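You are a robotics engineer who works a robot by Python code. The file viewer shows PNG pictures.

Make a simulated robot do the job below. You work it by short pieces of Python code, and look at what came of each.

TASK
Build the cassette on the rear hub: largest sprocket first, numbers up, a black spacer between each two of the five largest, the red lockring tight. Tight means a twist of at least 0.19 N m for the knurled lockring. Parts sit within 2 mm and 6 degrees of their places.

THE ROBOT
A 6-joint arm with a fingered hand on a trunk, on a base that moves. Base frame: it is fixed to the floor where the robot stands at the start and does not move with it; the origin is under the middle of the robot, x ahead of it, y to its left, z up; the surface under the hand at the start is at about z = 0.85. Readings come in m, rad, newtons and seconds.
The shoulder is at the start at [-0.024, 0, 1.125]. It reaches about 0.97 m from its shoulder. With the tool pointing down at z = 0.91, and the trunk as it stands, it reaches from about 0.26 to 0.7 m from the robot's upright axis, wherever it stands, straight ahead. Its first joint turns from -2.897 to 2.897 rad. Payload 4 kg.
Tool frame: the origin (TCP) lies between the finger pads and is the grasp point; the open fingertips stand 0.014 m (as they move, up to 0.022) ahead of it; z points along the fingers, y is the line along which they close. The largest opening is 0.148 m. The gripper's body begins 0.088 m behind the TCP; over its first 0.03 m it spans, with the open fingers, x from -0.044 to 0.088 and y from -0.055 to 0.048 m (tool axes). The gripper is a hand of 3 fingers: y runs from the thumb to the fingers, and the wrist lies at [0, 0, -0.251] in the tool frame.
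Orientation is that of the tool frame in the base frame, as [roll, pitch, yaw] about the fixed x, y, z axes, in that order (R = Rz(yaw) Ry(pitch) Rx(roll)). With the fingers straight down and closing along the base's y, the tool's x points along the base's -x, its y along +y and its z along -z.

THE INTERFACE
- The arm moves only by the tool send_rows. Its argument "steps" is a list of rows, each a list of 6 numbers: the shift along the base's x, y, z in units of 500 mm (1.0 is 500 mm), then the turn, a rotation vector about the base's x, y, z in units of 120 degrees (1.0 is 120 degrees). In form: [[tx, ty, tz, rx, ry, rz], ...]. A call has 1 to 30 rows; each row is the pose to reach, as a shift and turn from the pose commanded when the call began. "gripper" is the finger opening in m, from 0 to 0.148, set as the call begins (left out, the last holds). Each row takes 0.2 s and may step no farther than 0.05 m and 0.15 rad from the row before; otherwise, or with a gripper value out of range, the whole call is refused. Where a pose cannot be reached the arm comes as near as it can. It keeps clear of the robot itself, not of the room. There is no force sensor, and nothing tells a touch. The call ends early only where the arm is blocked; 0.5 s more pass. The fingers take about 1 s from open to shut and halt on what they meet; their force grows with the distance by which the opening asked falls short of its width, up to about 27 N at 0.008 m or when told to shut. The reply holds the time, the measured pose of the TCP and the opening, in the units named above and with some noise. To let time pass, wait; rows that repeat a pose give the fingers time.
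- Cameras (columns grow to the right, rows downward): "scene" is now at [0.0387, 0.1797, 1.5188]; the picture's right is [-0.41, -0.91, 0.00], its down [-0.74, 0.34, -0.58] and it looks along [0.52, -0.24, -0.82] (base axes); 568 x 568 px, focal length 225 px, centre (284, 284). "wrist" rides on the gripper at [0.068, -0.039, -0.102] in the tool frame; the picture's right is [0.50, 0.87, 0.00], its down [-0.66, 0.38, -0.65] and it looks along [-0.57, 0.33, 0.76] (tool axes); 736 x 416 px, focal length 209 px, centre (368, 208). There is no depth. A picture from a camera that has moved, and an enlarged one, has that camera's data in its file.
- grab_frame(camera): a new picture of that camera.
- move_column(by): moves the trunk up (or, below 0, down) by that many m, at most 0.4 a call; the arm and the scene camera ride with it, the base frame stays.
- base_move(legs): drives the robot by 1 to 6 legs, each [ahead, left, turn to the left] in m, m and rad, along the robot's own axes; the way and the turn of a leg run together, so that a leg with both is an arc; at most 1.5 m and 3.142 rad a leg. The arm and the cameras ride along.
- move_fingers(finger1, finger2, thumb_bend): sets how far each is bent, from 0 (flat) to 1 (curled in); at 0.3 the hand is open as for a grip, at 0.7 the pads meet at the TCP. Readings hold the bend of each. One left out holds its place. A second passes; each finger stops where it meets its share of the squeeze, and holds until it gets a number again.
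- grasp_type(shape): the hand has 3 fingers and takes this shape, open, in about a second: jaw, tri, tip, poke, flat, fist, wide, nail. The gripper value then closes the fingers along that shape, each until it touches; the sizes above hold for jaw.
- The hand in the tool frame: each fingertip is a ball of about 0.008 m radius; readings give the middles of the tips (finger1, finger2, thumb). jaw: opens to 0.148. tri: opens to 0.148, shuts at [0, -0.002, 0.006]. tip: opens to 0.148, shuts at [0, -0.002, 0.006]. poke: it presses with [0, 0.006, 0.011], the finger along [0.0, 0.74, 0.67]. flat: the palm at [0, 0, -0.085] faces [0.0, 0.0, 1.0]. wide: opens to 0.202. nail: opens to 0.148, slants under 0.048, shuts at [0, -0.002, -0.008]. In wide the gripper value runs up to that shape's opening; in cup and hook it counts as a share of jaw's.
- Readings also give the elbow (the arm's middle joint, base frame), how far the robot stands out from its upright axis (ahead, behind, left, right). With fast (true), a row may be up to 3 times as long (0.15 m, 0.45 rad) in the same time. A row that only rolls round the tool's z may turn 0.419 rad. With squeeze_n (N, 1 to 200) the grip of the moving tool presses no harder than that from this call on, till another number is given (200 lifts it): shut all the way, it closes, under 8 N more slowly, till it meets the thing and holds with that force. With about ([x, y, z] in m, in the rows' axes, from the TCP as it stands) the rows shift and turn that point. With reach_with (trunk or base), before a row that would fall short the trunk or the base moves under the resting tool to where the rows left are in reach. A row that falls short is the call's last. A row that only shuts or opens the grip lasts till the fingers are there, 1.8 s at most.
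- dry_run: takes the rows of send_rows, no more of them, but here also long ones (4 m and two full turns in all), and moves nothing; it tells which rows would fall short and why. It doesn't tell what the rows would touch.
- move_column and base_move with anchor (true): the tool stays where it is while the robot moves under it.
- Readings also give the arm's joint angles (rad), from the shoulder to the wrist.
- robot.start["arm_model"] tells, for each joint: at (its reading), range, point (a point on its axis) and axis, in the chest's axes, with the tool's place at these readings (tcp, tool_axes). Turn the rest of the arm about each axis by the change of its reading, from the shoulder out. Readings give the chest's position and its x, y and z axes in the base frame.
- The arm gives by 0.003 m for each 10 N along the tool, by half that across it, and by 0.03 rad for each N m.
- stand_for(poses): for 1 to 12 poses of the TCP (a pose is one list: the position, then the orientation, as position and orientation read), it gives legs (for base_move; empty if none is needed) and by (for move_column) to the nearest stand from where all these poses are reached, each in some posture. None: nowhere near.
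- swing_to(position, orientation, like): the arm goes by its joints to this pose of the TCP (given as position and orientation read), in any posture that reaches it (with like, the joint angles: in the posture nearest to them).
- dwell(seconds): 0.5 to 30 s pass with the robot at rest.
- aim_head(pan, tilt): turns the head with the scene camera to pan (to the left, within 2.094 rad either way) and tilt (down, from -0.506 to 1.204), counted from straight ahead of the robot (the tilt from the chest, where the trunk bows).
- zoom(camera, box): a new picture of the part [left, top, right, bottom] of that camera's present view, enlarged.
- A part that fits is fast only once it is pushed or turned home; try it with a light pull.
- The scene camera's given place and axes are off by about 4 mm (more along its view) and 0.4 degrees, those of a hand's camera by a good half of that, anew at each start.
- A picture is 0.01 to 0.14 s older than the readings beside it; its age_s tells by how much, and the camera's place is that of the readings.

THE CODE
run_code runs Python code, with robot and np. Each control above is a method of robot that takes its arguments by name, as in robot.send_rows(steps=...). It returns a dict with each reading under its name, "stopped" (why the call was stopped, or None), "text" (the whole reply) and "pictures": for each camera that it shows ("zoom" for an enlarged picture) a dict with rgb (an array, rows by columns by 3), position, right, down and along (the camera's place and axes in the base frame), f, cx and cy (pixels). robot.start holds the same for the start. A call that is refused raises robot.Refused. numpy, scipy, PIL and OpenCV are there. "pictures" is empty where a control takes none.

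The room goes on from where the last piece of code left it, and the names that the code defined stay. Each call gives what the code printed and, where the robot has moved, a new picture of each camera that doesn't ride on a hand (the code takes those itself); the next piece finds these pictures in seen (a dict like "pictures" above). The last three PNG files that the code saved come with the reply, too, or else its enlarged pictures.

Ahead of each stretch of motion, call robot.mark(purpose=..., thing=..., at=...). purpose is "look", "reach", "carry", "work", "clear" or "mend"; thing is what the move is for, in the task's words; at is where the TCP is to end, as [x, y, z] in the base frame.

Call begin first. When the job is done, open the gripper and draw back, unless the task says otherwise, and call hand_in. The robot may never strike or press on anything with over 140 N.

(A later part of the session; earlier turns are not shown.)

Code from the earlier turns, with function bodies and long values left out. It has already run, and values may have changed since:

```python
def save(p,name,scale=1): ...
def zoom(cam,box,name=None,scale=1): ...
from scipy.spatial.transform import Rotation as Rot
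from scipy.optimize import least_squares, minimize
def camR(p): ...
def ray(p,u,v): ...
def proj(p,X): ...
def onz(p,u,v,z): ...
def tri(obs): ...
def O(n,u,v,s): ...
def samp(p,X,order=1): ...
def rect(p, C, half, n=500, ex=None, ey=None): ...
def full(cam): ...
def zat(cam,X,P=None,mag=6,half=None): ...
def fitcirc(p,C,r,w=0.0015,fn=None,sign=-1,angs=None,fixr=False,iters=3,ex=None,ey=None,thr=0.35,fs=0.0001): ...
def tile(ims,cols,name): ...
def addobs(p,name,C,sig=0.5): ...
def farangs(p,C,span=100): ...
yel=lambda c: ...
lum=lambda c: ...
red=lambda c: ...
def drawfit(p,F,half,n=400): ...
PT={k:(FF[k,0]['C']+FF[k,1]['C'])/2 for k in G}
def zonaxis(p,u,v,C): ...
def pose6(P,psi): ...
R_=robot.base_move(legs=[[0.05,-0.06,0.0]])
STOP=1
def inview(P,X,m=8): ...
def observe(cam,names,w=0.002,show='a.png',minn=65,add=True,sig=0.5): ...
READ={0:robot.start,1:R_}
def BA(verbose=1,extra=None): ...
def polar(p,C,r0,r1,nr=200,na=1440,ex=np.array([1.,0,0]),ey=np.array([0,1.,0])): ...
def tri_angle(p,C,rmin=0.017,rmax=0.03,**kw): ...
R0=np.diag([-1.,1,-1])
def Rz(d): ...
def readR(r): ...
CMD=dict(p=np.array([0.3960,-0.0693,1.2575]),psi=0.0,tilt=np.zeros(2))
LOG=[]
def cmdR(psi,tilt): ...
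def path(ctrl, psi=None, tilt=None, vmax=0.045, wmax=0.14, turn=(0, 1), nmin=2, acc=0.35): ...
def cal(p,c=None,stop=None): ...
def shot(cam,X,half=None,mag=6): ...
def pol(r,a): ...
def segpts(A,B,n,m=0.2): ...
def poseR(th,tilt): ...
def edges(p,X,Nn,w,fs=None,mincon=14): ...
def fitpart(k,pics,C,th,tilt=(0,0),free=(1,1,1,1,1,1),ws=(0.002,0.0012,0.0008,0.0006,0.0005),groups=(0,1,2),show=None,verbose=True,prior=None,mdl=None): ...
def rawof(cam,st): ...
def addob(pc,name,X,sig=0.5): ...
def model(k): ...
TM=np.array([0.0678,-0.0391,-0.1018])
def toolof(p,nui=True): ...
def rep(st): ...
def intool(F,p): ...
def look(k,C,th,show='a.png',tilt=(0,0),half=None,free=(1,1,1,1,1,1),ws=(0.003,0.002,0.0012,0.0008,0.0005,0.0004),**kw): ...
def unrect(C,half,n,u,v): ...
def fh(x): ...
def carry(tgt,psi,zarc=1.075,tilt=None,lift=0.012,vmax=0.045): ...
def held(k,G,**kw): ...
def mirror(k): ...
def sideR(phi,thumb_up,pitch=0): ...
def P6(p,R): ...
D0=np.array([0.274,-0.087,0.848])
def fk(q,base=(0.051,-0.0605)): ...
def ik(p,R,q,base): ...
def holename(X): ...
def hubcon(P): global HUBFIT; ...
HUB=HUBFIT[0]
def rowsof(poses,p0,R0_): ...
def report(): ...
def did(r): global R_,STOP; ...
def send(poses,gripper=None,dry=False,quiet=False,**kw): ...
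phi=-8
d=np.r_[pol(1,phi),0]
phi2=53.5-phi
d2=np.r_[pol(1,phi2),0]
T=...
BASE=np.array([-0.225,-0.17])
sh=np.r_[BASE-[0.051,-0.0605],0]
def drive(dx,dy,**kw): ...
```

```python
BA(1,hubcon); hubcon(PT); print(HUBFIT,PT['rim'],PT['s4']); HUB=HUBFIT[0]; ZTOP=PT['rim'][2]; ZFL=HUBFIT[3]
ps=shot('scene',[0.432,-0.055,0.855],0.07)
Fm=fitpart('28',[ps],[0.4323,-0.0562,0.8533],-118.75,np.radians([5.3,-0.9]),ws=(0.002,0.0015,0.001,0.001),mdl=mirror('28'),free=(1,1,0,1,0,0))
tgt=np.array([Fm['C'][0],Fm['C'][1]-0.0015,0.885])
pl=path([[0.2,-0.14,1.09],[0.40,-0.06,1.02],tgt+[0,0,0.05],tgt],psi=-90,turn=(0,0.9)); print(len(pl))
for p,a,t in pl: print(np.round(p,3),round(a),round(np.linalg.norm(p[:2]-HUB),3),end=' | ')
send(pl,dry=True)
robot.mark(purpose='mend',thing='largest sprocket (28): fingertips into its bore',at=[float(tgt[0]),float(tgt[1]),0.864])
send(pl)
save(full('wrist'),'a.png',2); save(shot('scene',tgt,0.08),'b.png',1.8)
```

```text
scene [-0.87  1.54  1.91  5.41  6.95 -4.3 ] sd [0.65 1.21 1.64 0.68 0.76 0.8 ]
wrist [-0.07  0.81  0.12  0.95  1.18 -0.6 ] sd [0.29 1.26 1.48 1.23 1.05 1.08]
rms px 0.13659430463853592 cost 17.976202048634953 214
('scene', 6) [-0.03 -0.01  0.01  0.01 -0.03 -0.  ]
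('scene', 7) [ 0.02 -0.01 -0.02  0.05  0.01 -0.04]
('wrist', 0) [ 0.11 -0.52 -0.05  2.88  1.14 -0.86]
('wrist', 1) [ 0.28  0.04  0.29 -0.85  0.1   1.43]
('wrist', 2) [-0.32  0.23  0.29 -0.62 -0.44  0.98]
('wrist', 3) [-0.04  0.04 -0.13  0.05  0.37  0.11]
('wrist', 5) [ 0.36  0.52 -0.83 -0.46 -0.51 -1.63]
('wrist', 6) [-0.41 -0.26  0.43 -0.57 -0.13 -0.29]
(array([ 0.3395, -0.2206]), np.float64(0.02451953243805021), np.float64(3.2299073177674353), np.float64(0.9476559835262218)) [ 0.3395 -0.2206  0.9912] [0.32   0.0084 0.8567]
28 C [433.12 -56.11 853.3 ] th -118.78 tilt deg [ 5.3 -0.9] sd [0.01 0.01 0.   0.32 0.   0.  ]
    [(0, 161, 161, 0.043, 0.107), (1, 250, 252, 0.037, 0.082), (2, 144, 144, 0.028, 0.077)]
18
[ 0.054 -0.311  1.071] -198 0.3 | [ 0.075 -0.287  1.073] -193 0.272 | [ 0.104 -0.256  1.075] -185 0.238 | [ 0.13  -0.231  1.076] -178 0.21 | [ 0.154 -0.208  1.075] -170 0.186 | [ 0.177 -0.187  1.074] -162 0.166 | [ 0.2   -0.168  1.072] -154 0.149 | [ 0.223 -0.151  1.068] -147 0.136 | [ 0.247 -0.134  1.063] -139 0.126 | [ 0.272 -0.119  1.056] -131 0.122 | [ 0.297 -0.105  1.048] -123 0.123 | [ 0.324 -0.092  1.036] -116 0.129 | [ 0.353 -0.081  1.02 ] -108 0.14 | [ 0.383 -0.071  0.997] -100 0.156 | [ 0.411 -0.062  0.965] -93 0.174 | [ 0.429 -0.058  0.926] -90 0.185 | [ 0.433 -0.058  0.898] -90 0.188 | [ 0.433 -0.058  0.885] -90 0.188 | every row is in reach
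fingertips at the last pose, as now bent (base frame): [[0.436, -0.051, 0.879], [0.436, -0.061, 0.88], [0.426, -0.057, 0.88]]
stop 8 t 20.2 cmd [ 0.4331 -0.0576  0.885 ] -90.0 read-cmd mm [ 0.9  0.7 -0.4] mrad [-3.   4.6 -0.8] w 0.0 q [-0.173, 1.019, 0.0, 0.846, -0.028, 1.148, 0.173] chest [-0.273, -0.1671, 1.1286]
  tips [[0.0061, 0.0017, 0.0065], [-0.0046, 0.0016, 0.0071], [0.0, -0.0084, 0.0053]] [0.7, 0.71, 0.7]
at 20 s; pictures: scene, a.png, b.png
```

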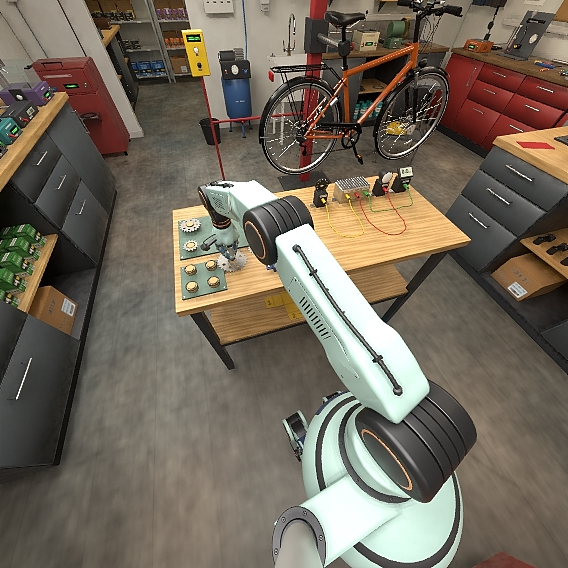

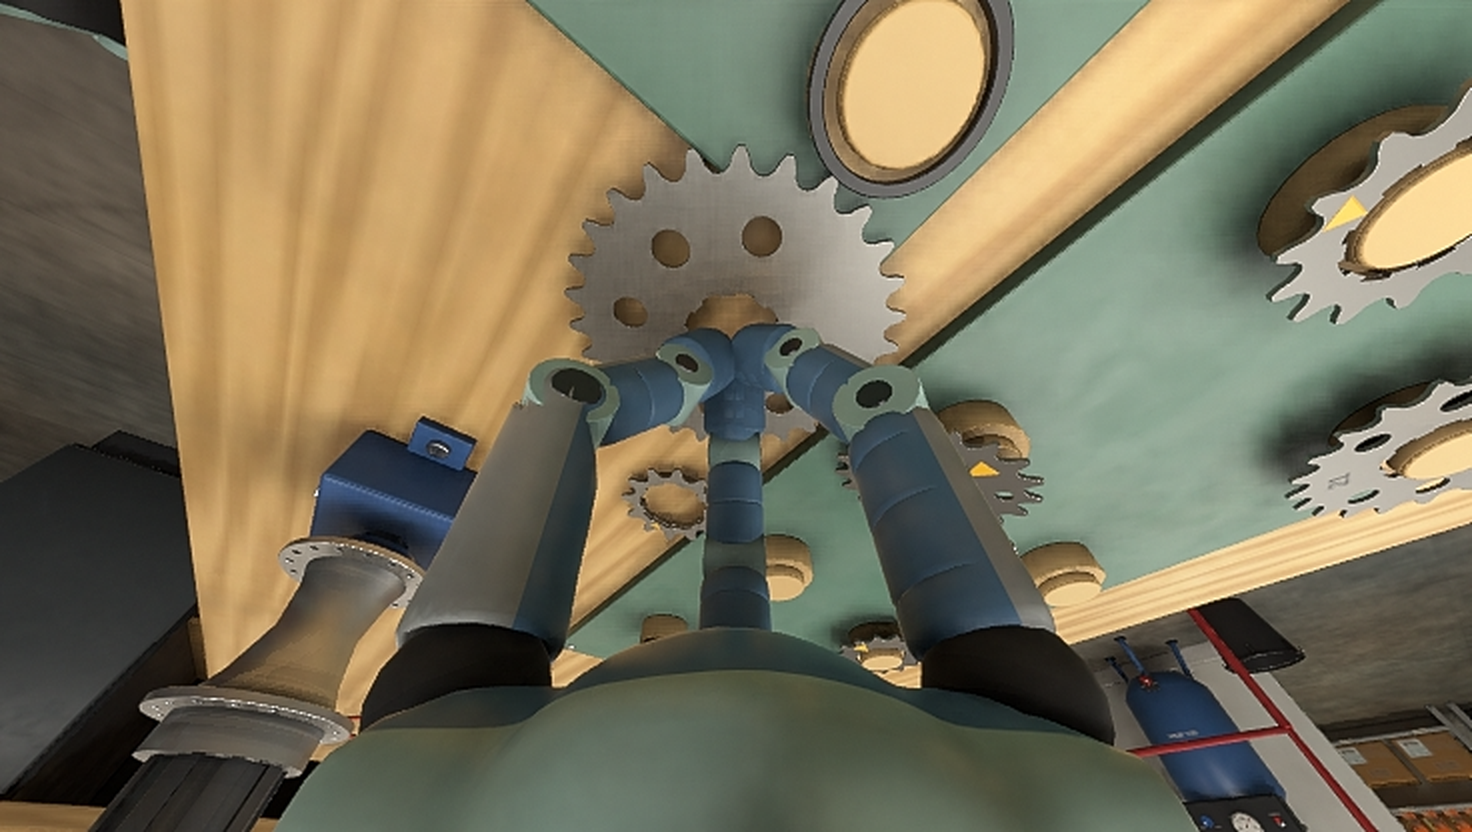

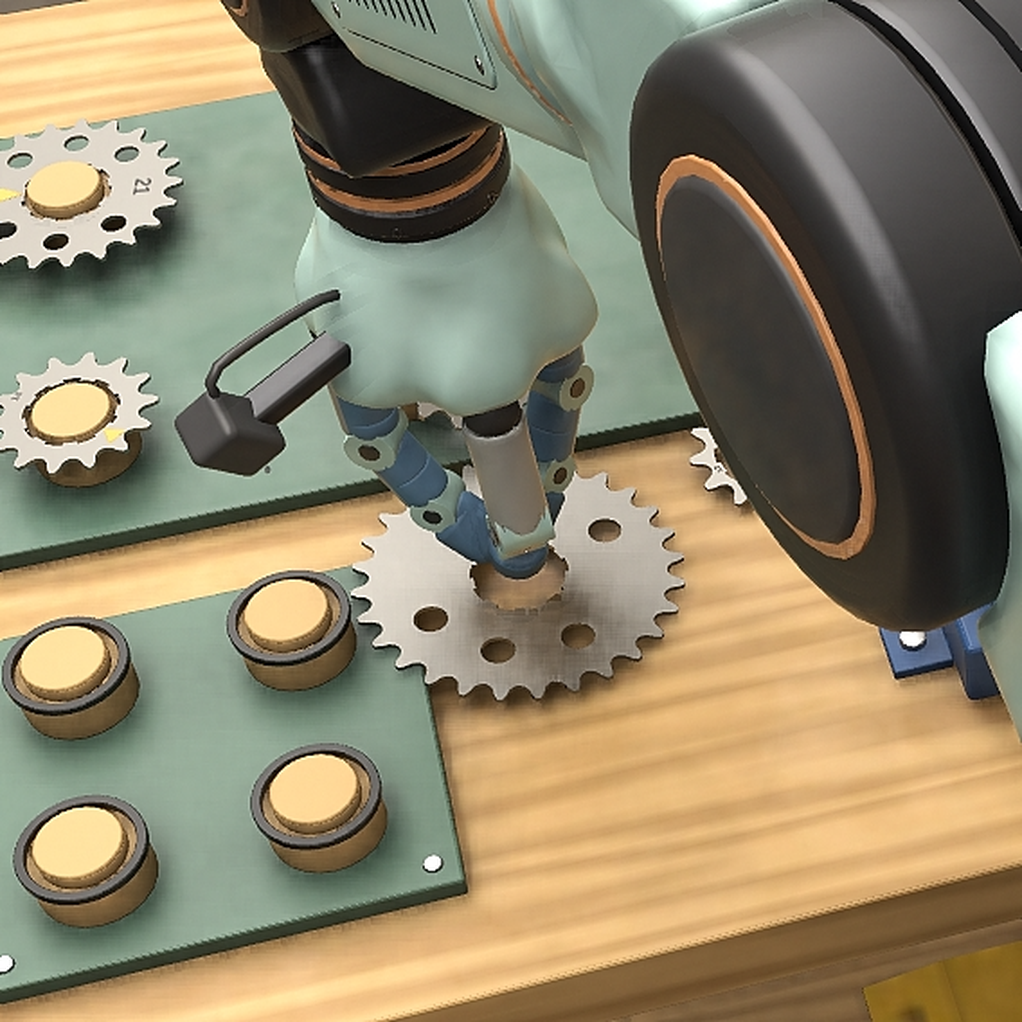

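```python
robot.mark(purpose='mend',thing='largest sprocket (28): slide it to the bench edge',at=[0.27,-0.088,0.861])
x0,y0=CMD['p'][0]-0.0008,CMD['p'][1]-0.0005
pl=[(np.array(p),-90,np.zeros(2)) for p in [(x0,y0,0.876),(x0,y0,0.867),(x0,y0,0.8635),(x0-0.003,y0-0.004,0.863),(x0-0.008,y0-0.011,0.8625),(x0-0.015,y0-0.018,0.862),(x0-0.023,y0-0.024,0.8615),(0.400,-0.0865,0.8612),(0.388,-0.088,0.8612),(0.378,-0.088,0.8612),(0.373,-0.088,0.8612)]]
send(pl)
save(full('wrist'),'a.png',2); save(shot('scene',CMD['p'],0.08),'b.png',1.8)
```

```text
stop 9 t 22.8 cmd [ 0.373  -0.088   0.8612] -90.0 read-cmd mm [2.1 1.3 5.1] mrad [ 0.  -5.6  0.2] w 0.0 q [-0.138, 0.843, 0.0, 1.276, -0.026, 0.887, 0.145] chest [-0.2735, -0.1672, 1.1286]
  tips [[0.0056, 0.0027, 0.007], [-0.0055, 0.0021, 0.0064], [-0.0005, -0.0067, 0.0058]] [0.7, 0.71, 0.7]
at 23 s; pictures: scene, a.png, b.png
```

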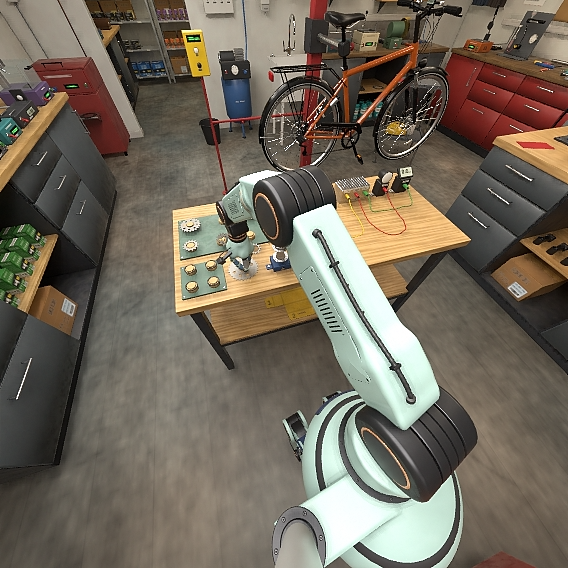

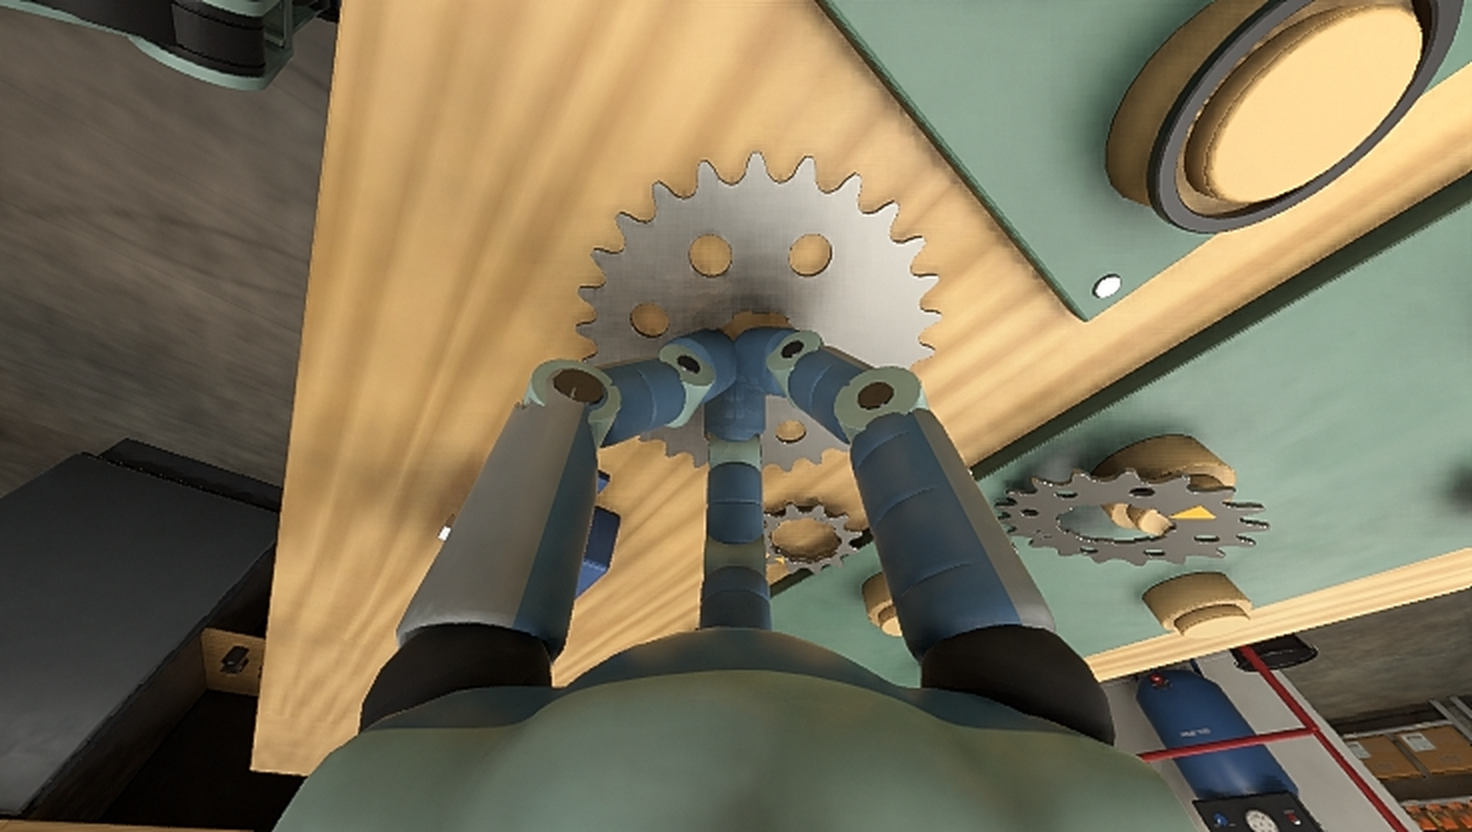

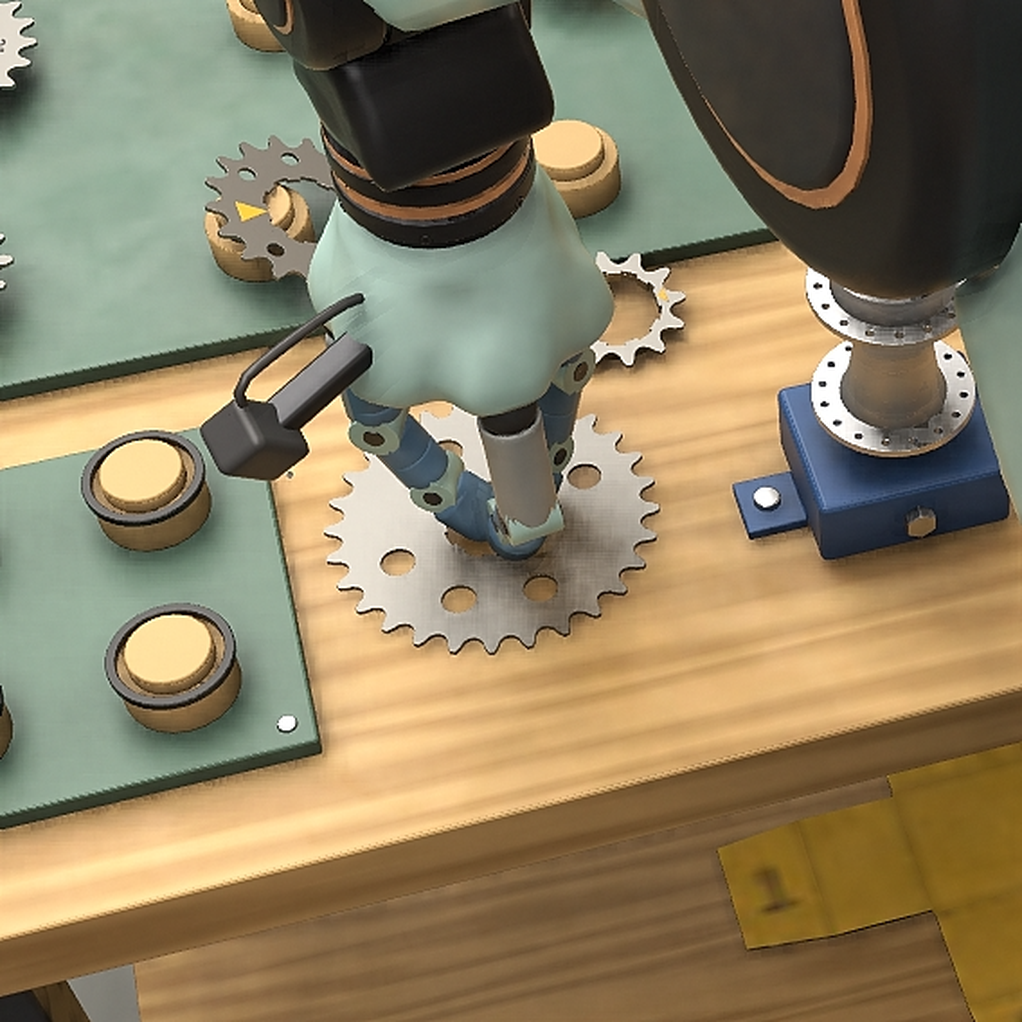

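```python
observe('wrist',['s2','spB'],0.004,'b.png',minn=55,add=False)
C=np.array([0.381,-0.083,0.8485])
pw=shot('wrist',C,0.07); ps=shot('scene',C,0.07)
best=None
for th in np.arange(-140,-100,4):
    try: Fm=fitpart('28',[ps],C,th,ws=(0.004,0.003,0.002,0.001),mdl=mirror('28'),free=(1,1,0,1,0,0),groups=(2,),verbose=True)
    except Exception as e: print(e)
tile([rect(ps,C,0.07,700),rect(pw,C,0.07,700)],2,'a.png')
print(toolof(pw)[0])
```

```text
wrist s2 [-1.09  0.  ] 2.87 0.06 120 
wrist spB [-1.21 -0.15] 13.78 0.05 67 
28 C [382.33 -82.26 848.5 ] th -140.53 tilt deg [0. 0.] sd [0.12 0.08 0.   2.22 0.   0.  ]
    [(2, 16, 144, -0.253, 0.52)]
28 C [381.42 -81.17 848.5 ] th -138.91 tilt deg [0. 0.] sd [0.11 0.08 0.   2.59 0.   0.  ]
    [(2, 14, 144, -0.14, 0.675)]
28 C [381.68 -82.95 848.5 ] th -127.25 tilt deg [0. 0.] sd [0.03 0.04 0.   0.9  0.   0.  ]
    [(2, 87, 144, -0.095, 0.134)]
28 C [381.68 -82.95 848.5 ] th -127.25 tilt deg [0. 0.] sd [0.03 0.04 0.   0.9  0.   0.  ]
    [(2, 87, 144, -0.095, 0.135)]
28 C [381.68 -82.95 848.5 ] th -127.25 tilt deg [0. 0.] sd [0.03 0.04 0.   0.9  0.   0.  ]
    [(2, 87, 144, -0.095, 0.135)]
28 C [379.49 -83.43 848.5 ] th -123.63 tilt deg [0. 0.] sd [0.08 0.05 0.   2.19 0.   0.  ]
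    [(2, 38, 144, -0.06, 0.223)]
28 C [377.85 -83.92 848.5 ] th -107.72 tilt deg [0. 0.] sd [0.07 0.08 0.   1.92 0.   0.  ]
    [(2, 27, 144, -0.011, 0.401)]
28 C [377.73 -84.39 848.5 ] th -107.3 tilt deg [0. 0.] sd [0.08 0.08 0.   2.2  0.   0.  ]
    [(2, 21, 144, -0.205, 0.687)]
28 C [380.65 -87.08 848.5 ] th -105.74 tilt deg [0. 0.] sd [0.07 0.08 0.   2.26 0.   0.  ]
    [(2, 23, 144, -0.371, 0.794)]
28 C [380.83 -85.1  848.5 ] th -101.73 tilt deg [0. 0.] sd [0.07 0.09 0.   2.46 0.   0.  ]
    [(2, 21, 144, 0.07, 0.789)]
[ 0.3749 -0.0867  0.8649]
at 23 s; pictures: b.png, a.png
```

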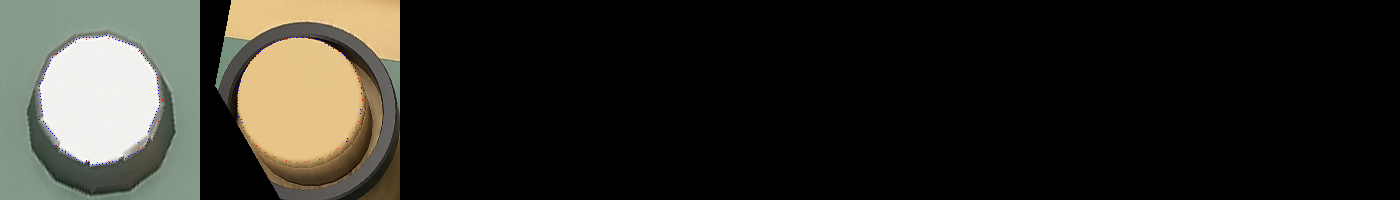

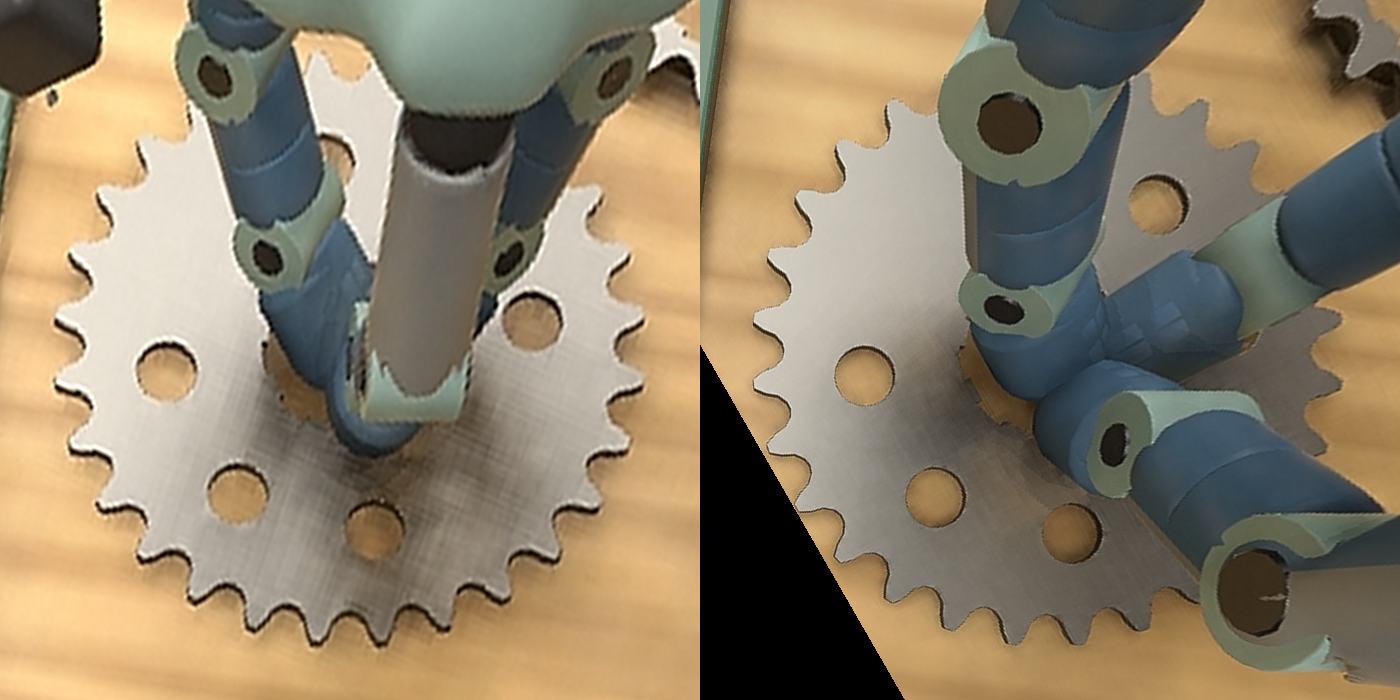

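```python
xs=[0.369,0.359,0.344,0.327,0.310,0.295,0.283,0.275,0.2705,0.2695]
pl=[(np.array([x,-0.088,0.863]),-90,np.zeros(2)) for x in xs]
send(pl)
C=np.array([0.278,-0.083,0.8485])
pw=shot('wrist',C,0.07); ps=shot('scene',C,0.07)
tile([rect(ps,C,0.08,700),rect(pw,C,0.08,700)],2,'a.png'); save(full('wrist'),'b.png',2)
Fm=fitpart('28',[pw],C,-127,ws=(0.004,0.003,0.002,0.001,0.0007),mdl=mirror('28'),free=(1,1,0,1,0,0),groups=(2,))
print(toolof(pw)[0])
```

```text
stop 10 t 25.0 cmd [ 0.2695 -0.088   0.863 ] -90.0 read-cmd mm [0.1 1.9 3.8] mrad [-1.  -1.6  1.2] w 0.0 q [-0.164, 0.625, 0.0, 1.749, -0.038, 0.637, 0.188] chest [-0.2732, -0.1672, 1.1286]
  tips [[0.0056, 0.0027, 0.007], [-0.0055, 0.0021, 0.0064], [-0.0005, -0.0067, 0.0058]] [0.7, 0.71, 0.7]
28 C [278.17 -82.   848.5 ] th -125.74 tilt deg [0. 0.] sd [0.08 0.1  0.   2.39 0.   0.  ]
    [(2, 4, 144, -0.224, 0.46)]
[ 0.2705 -0.0871  0.8652]
at 25 s; pictures: scene, a.png, b.png
```

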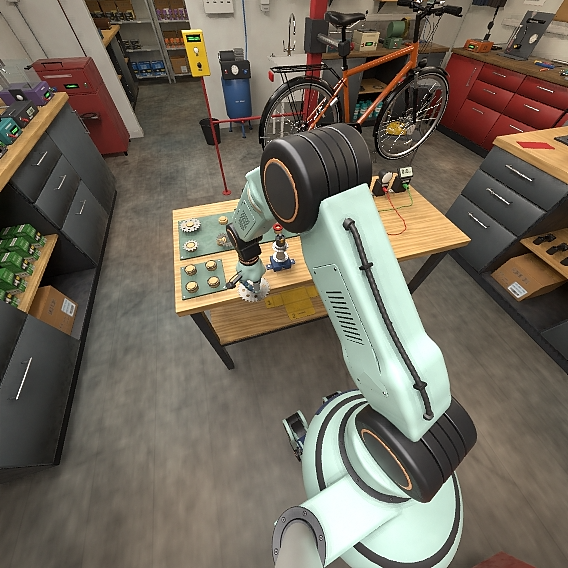

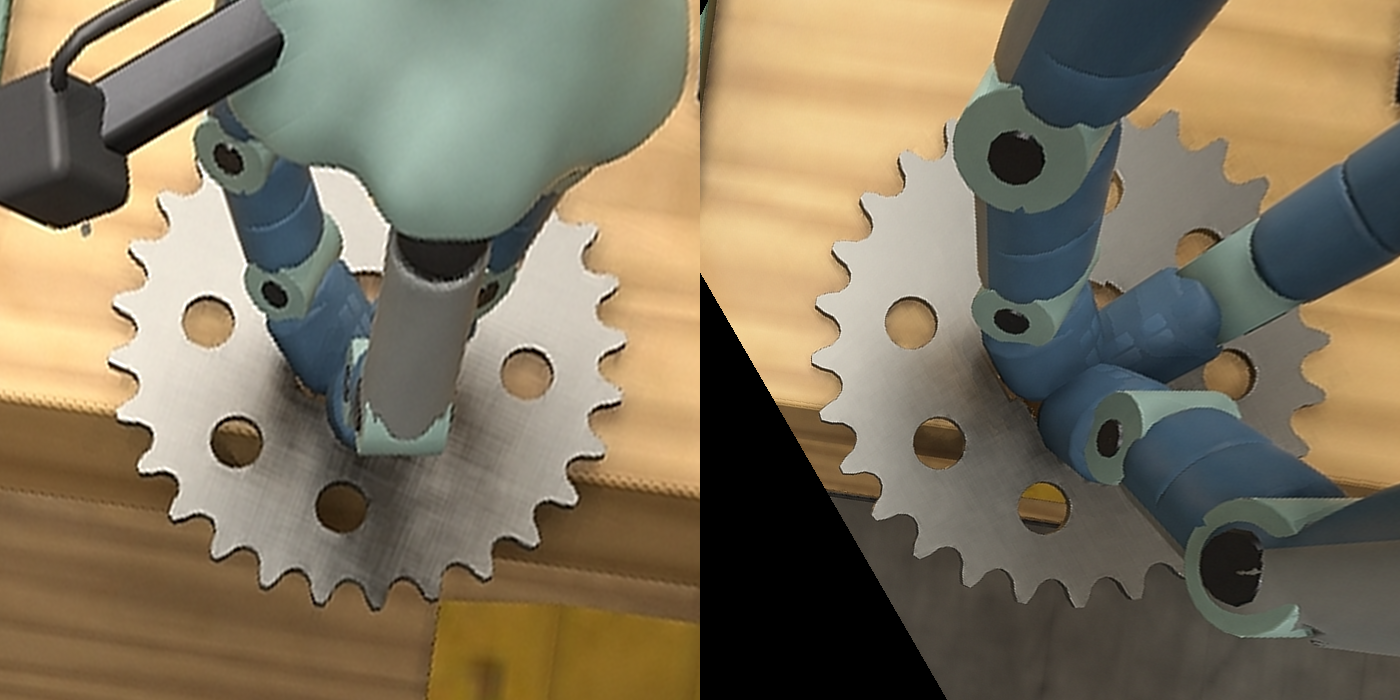

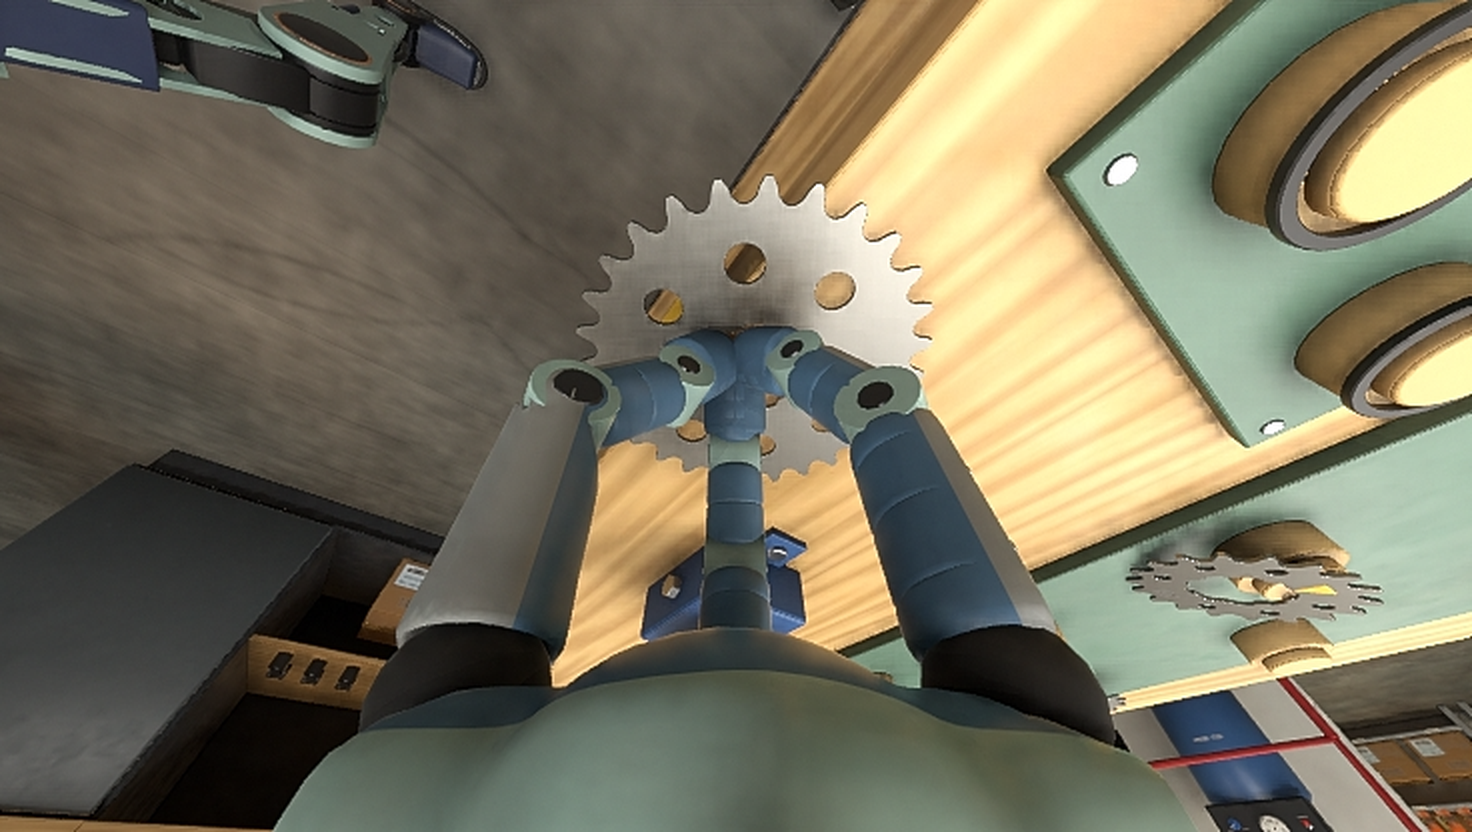

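```python
robot.mark(purpose='mend',thing='largest sprocket (28): come round to pinch its overhang',at=[0.27,-0.088,0.97])
send(path([[0.2695,-0.088,0.97]],vmax=0.04),gripper=None)
BASE=np.array([-0.2185,-0.1675])
C=np.array([0.278,-0.087,0.8485])
observe('wrist',['s4','s2','spD','spB','hs'],0.003,None,minn=60); BA(0,hubcon)
pw=shot('wrist',C,0.07); ps=shot('scene',C,0.07)
Fm=fitpart('28',[pw],C,-144,ws=(0.004,0.003,0.002,0.001,0.0007),mdl=mirror('28'),free=(1,1,0,1,0,0),groups=(2,))
Fm=fitpart('28',[pw,ps],Fm['C'],Fm['th'],mdl=mirror('28'),free=(1,1,1,1,0,0),show='a.png')
D0=Fm['C']-[0,0,0.0009]; KAP=Fm['th']
phi=-8; d=np.r_[pol(1,phi),0]
q0=np.array(R_['joint angles']); PS1=D0-d*0.025+[0,0,0.085]
q1,e=ik(PS1,sideR(phi,False,-12),[0,1,0,2.,0,-1.5,0],BASE); print(q0,q1,e)
for t in np.linspace(0,1,11):
    p,R,P=fk(q0+(q1-q0)*t,BASE); print(np.round(p,3),np.round(R[:,2],2),'cam',np.round(p+R@TM,3),'wrist',np.round(P[5],3))
```

```text
stop 11 t 26.4 cmd [ 0.2695 -0.088   0.97  ] -90.0 read-cmd mm [-0.2  2.8  1. ] mrad [-1.   0.6  1.2] w 0.0 q [-0.169, 0.438, 0.0, 1.719, -0.033, 0.853, 0.182] chest [-0.2731, -0.1671, 1.1286]
  tips [[0.0061, 0.0014, 0.0066], [-0.0055, 0.0021, 0.0064], [-0.0005, -0.0067, 0.0058]] [0.7, 0.71, 0.7]
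wrist s4 [-0.22 -0.72] 2.87 0.04 120 
wrist s2 [-0.3  -0.69] 2.88 0.08 120 
wrist spD [-0.36 -0.74] 13.86 0.1 103 
wrist spB [-0.49 -0.69] 13.83 0.05 63 
wrist hs [-0.27 -0.69] 4.65 0.04 45 REJ
28 C [277.71 -87.07 848.5 ] th -144.26 tilt deg [0. 0.] sd [0.02 0.02 0.   0.45 0.   0.  ]
    [(2, 133, 144, -0.068, 0.073)]
28 C [277.69 -87.06 848.58] th -144.28 tilt deg [0. 0.] sd [0.01 0.01 0.02 0.17 0.   0.  ]
    [(0, 161, 161, -0.038, 0.049), (1, 196, 252, -0.039, 0.061), (2, 133, 144, -0.077, 0.081)]
    [(0, 159, 161, -0.085, 0.103), (1, 248, 252, -0.016, 0.077), (2, 144, 144, -0.052, 0.092)]
[-0.169  0.438  0.     1.719 -0.033  0.853  0.182] [-0.4104  0.7718  0.      2.4609  0.5456 -1.5706  0.0657] 5.099969562889415e-08
[ 0.269 -0.083  0.971] [ 0. -0. -1.] cam [ 0.229 -0.015  1.073] wrist [ 0.268 -0.083  1.222]
[ 0.285 -0.056  0.937] [ 0.13  0.06 -0.99] cam [0.233 0.005 1.037] wrist [ 0.253 -0.072  1.185]
[ 0.297 -0.035  0.909] [ 0.25  0.11 -0.96] cam [0.234 0.022 1.005] wrist [ 0.234 -0.063  1.15 ]
[ 0.306 -0.02   0.888] [ 0.37  0.14 -0.92] cam [0.233 0.035 0.978] wrist [ 0.213 -0.055  1.118]
[ 0.312 -0.014  0.874] [ 0.49  0.14 -0.86] cam [0.23  0.043 0.954] wrist [ 0.188 -0.049  1.089]
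[ 0.314 -0.015  0.866] [ 0.61  0.12 -0.79] cam [0.225 0.045 0.935] wrist [ 0.161 -0.045  1.062]
[ 0.311 -0.023  0.864] [ 0.71  0.08 -0.7 ] cam [0.216 0.043 0.921] wrist [ 0.133 -0.042  1.04 ]
[ 0.304 -0.037  0.87 ] [ 0.8   0.02 -0.6 ] cam [0.206 0.035 0.911] wrist [ 0.103 -0.041  1.021]
[ 0.291 -0.053  0.884] [ 0.87 -0.04 -0.48] cam [0.192 0.025 0.907] wrist [ 0.072 -0.042  1.005]
[ 0.274 -0.069  0.905] [ 0.93 -0.1  -0.35] cam [0.175 0.012 0.909] wrist [ 0.041 -0.045  0.993]
[ 0.253 -0.084  0.933] [ 0.97 -0.14 -0.21] cam [ 0.156 -0.001  0.916] wrist [ 0.01  -0.049  0.985]
at 26 s; pictures: scene, a.png
```

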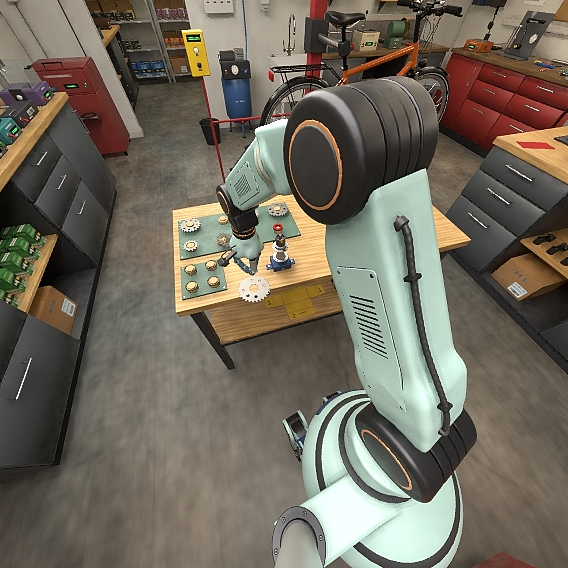

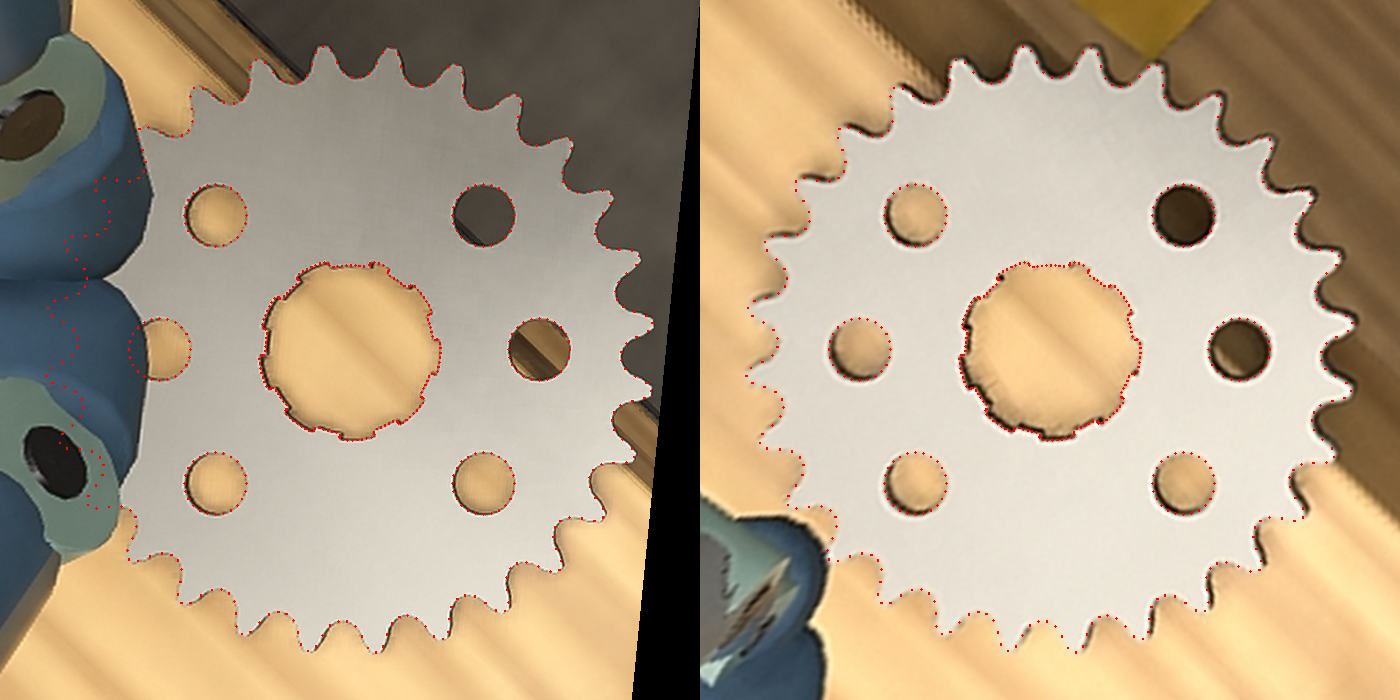

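```python
from scipy.interpolate import BSpline
def bez(P,u):
    P=np.array(P,float); k=len(P)-1; return BSpline(np.r_[np.zeros(k+1),np.ones(k+1)],P,k)(u)
def sstep(t): t=np.clip(t,0,1); return t*t*(3-2*t)
def resample(Ps,Rs,vmax=0.04,wmax=0.135,acc=0.35):
    dp=np.linalg.norm(np.diff(Ps,axis=0),axis=1); Ro=Rot.from_matrix(Rs); dr=(Ro[1:]*Ro[:-1].inv()).magnitude()
    c=np.r_[0,np.cumsum(np.maximum(np.maximum(dp/vmax,dr/wmax),1e-9))]; n=2
    while True:
        i=np.arange(n)+1; v=np.minimum(1,np.minimum(i*acc+0.05,(n+1-i)*acc-0.05))
        if v.sum()>=c[-1]: break
        n+=1
    cc=np.minimum(np.cumsum(v)/v.sum()*c[-1],c[-1]); from scipy.spatial.transform import Slerp
    Rr=Slerp(c,Ro)(cc).as_matrix()
    return [(np.array([np.interp(x,c,Ps[:,j]) for j in range(3)]),R) for x,R in zip(cc,Rr)]
PRE=D0-d*0.088+[0,0,0.004]; RP=sideR(phi,False,-8)
qe,e=ik(PRE,RP,[0,1,0,2.,0,-1.5,0],BASE); qs,e=ik(CMD['p'],CMD['R'],R_['joint angles'],BASE); print(qs,qe)
U=np.linspace(0,1,81); Ps=bez([CMD['p'],CMD['p']+[0.0,0,0],[0.235,-0.082,0.96],PRE+[0.0,0,0.08],PRE+[0,0,0.04],PRE],U); Rs=[]; q=qs.copy(); QS=[]
for u,p in zip(U,Ps):
    a=min(1,u/0.85); q[5]=qs[5]+(qe[5]-qs[5])*a; b=sstep((u-0.3)/0.55); q[4]=qs[4]+(qe[4]-qs[4])*b; q[6]=qs[6]+(qe[6]-qs[6])*b
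    def f(x): qq=q.copy(); qq[[0,1,3]]=x; return fk(qq,BASE)[0]-p
    q[[0,1,3]]=least_squares(f,q[[0,1,3]],method='lm').x; Rs.append(fk(q,BASE)[1]); QS.append(q.copy())
Rs=np.array(Rs)
for i in range(0,81,8): print(np.round(Ps[i],3),np.round(Rs[i][:,2],2),np.round(QS[i],2))
u_,s_,v_=np.linalg.svd(Rs); Rs=u_@v_
pl=resample(Ps,Rs); pl[-1]=(PRE,RP); print(len(pl)); send(pl,dry=True)
```

```text
[-0.1579  0.4404  0.      1.7188 -0.0276  0.8515  0.1748] [-0.5258  1.1453  0.      2.4099  0.7051 -1.8849  0.2818]
[ 0.27  -0.088  0.97 ] [ 0. -0. -1.] [-0.16  0.44  0.    1.72 -0.03  0.85  0.17]
[ 0.266 -0.087  0.969] [ 0.21  0.04 -0.98] [-0.16  0.33  0.    1.93 -0.03  0.53  0.17]
[ 0.258 -0.086  0.965] [ 0.39  0.07 -0.92] [-0.16  0.26  0.    2.13 -0.03  0.21  0.17]
[ 0.246 -0.084  0.959] [ 0.54  0.11 -0.84] [-0.16  0.24  0.    2.31 -0.03 -0.11  0.17]
[ 0.233 -0.082  0.95 ] [ 0.66  0.12 -0.74] [-0.18  0.26  0.    2.45  0.04 -0.44  0.18]
[ 0.219 -0.08   0.939] [ 0.76  0.07 -0.65] [-0.25  0.35  0.    2.55  0.19 -0.76  0.21]
[ 0.208 -0.078  0.925] [ 0.84 -0.02 -0.55] [-0.36  0.49  0.    2.6   0.39 -1.08  0.24]
[ 0.199 -0.076  0.909] [ 0.91 -0.11 -0.41] [-0.48  0.7   0.    2.59  0.57 -1.4   0.26]
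[ 0.193 -0.075  0.891] [ 0.96 -0.15 -0.22] [-0.53  0.94  0.    2.52  0.69 -1.72  0.28]
[ 0.191 -0.075  0.872] [ 0.98 -0.14 -0.13] [-0.53  1.09  0.    2.45  0.71 -1.88  0.28]
[ 0.191 -0.075  0.852] [ 0.98 -0.14 -0.14] [-0.53  1.15  0.    2.41  0.71 -1.88  0.28]
15
would fall short: row 9, 10, 11, 12, 13, 14, 15 (row 9: joint 3 at its end (1 is at the shoulder); short by 0.012 m and 0.105 rad; another posture of the arm reaches the last pose; with reach_with the robot looks for a place from which the rows are in reach)
fingertips at the last pose, as now bent (base frame): [[0.199, -0.069, 0.854], [0.197, -0.08, 0.854], [0.196, -0.074, 0.845]]
at 26 s; pictures: scene
```

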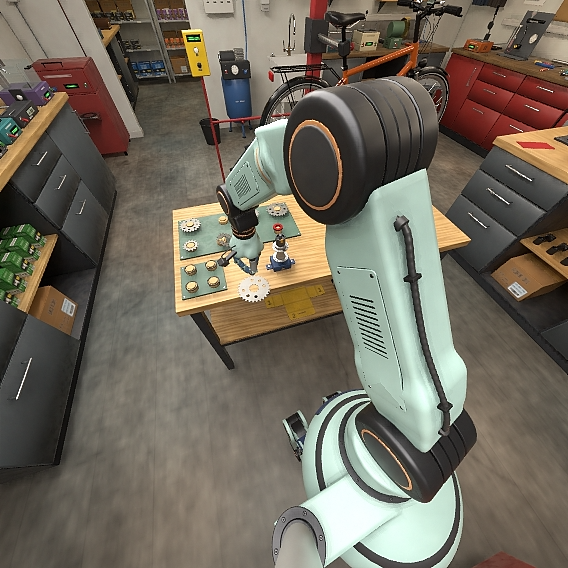

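```python
PRE=D0-d*0.084+[0,0,0.005]; RP=sideR(phi,False,-8)
qe,e=ik(PRE,RP,[0,1,0,2.,0,-1.5,0],BASE)
U=np.linspace(0,1,101)
ctrl=np.array([CMD['p'],[0.30,-0.085,0.96],[0.315,-0.085,0.935],[0.27,-0.082,0.925],PRE+[0.008,0,0.062],PRE+[-0.002,0,0.04],PRE])
kn=np.r_[np.zeros(3),np.linspace(0,1,5),np.ones(3)]; Ps=BSpline(kn,ctrl,3)(U); Rs=[]; q=qs.copy(); QS=[]
for u,p in zip(U,Ps):
    a=min(1,u/0.55); q[5]=qs[5]+(-1.7-qs[5])*a+(qe[5]+1.7)*sstep((u-0.5)/0.5); b=sstep((u-0.2)/0.65); q[4]=qs[4]+(qe[4]-qs[4])*b; q[6]=qs[6]+(qe[6]-qs[6])*b
    def f(x): qq=q.copy(); qq[[0,1,3]]=x; return fk(qq,BASE)[0]-p
    q[[0,1,3]]=least_squares(f,q[[0,1,3]],method='lm').x; Rs.append(fk(q,BASE)[1]); QS.append(q.copy())
Rs=np.array(Rs)
for i in range(0,101,8): print(np.round(Ps[i],3),np.round(Rs[i][:,2],2),np.round(QS[i],2),'thumb',np.round(Ps[i]+Rs[i]@[0,-0.028,0.006],3),'knuckle',np.round(Ps[i]+Rs[i]@[0,-0.06,-0.045],3))
u_,s_,v_=np.linalg.svd(Rs); Rs=u_@v_
pl=resample(Ps,Rs,vmax=0.03); pl[-1]=(PRE,RP); print(len(pl)); send(pl,dry=True)
```

```text
[ 0.27  -0.088  0.97 ] [ 0. -0. -1.] [-0.16  0.44  0.    1.72 -0.03  0.85  0.17] thumb [ 0.242 -0.088  0.964] knuckle [ 0.21  -0.088  1.015]
[ 0.292 -0.086  0.96 ] [ 0.25  0.04 -0.97] [-0.15  0.38  0.    1.89 -0.03  0.48  0.17] thumb [ 0.266 -0.085  0.947] knuckle [ 0.223 -0.087  0.988]
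[ 0.303 -0.085  0.95 ] [ 0.46  0.08 -0.89] [-0.15  0.36  0.    2.05 -0.03  0.11  0.17] thumb [ 0.281 -0.084  0.931] knuckle [ 0.229 -0.087  0.962]
[ 0.304 -0.085  0.941] [ 0.63  0.11 -0.77] [-0.14  0.38  0.    2.2  -0.02 -0.26  0.18] thumb [ 0.286 -0.082  0.918] knuckle [ 0.229 -0.086  0.938]
[ 0.298 -0.084  0.934] [ 0.76  0.11 -0.64] [-0.16  0.44  0.    2.32  0.04 -0.63  0.18] thumb [ 0.285 -0.08   0.909] knuckle [ 0.225 -0.081  0.918]
[ 0.286 -0.083  0.929] [ 0.87  0.07 -0.49] [-0.2   0.54  0.    2.42  0.14 -1.    0.2 ] thumb [ 0.278 -0.077  0.903] knuckle [ 0.218 -0.075  0.901]
[ 0.271 -0.082  0.926] [ 0.94  0.01 -0.33] [-0.27  0.68  0.    2.46  0.26 -1.38  0.21] thumb [ 0.267 -0.076  0.898] knuckle [ 0.209 -0.07   0.885]
[ 0.252 -0.08   0.922] [ 0.99 -0.04 -0.16] [-0.35  0.85  0.    2.46  0.39 -1.71  0.23] thumb [ 0.254 -0.076  0.894] knuckle [ 0.199 -0.068  0.871]
[ 0.233 -0.078  0.919] [ 0.98 -0.09 -0.16] [-0.42  0.88  0.    2.48  0.52 -1.73  0.25] thumb [ 0.235 -0.075  0.89 ] knuckle [ 0.181 -0.066  0.867]
[ 0.217 -0.077  0.913] [ 0.98 -0.13 -0.15] [-0.48  0.91  0.    2.49  0.62 -1.77  0.26] thumb [ 0.219 -0.075  0.885] knuckle [ 0.164 -0.065  0.861]
[ 0.204 -0.076  0.906] [ 0.98 -0.14 -0.13] [-0.51  0.96  0.    2.49  0.68 -1.82  0.27] thumb [ 0.206 -0.075  0.877] knuckle [ 0.152 -0.065  0.853]
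[ 0.197 -0.075  0.893] [ 0.98 -0.14 -0.13] [-0.52  1.02  0.    2.48  0.69 -1.85  0.27] thumb [ 0.199 -0.075  0.864] knuckle [ 0.145 -0.067  0.839]
[ 0.194 -0.075  0.87 ] [ 0.98 -0.14 -0.13] [-0.52  1.09  0.    2.44  0.69 -1.87  0.27] thumb [ 0.196 -0.075  0.841] knuckle [ 0.142 -0.068  0.816]
17
every row is in reach
fingertips at the last pose, as now bent (base frame): [[0.203, -0.069, 0.855], [0.201, -0.08, 0.855], [0.2, -0.075, 0.846]]
at 26 s; pictures: scene
```

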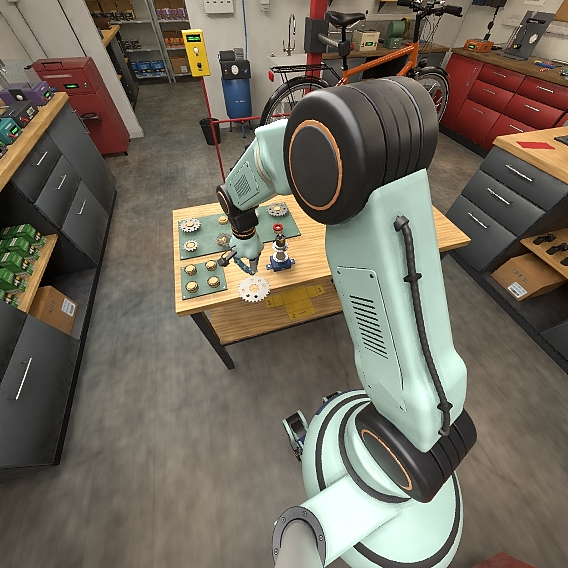

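```python
robot.mark(purpose='mend',thing='largest sprocket (28): come round to pinch its overhang',at=[float(x) for x in D0-d*0.042+[0,0,0.004]])
send(pl,gripper=0.04)
save(full('wrist'),'a.png',2); save(shot('scene',D0-d*0.05,0.09),'b.png',1.8)
```

```text
stop 12 t 30.2 cmd [ 0.1945 -0.0754  0.8527] -90.0 read-cmd mm [0.2 0.7 0.4] mrad [-2.3 -2.1 -1.2] w 0.0405 q [-0.524, 1.136, 0.0, 2.403, 0.695, -1.878, 0.267] chest [-0.273, -0.1672, 1.1286]
  tips [[0.0244, 0.0141, 0.0065], [-0.0238, 0.0144, 0.0062], [0.0003, -0.0274, 0.0054]] [0.59, 0.59, 0.59]
at 30 s; pictures: scene, a.png, b.png
```

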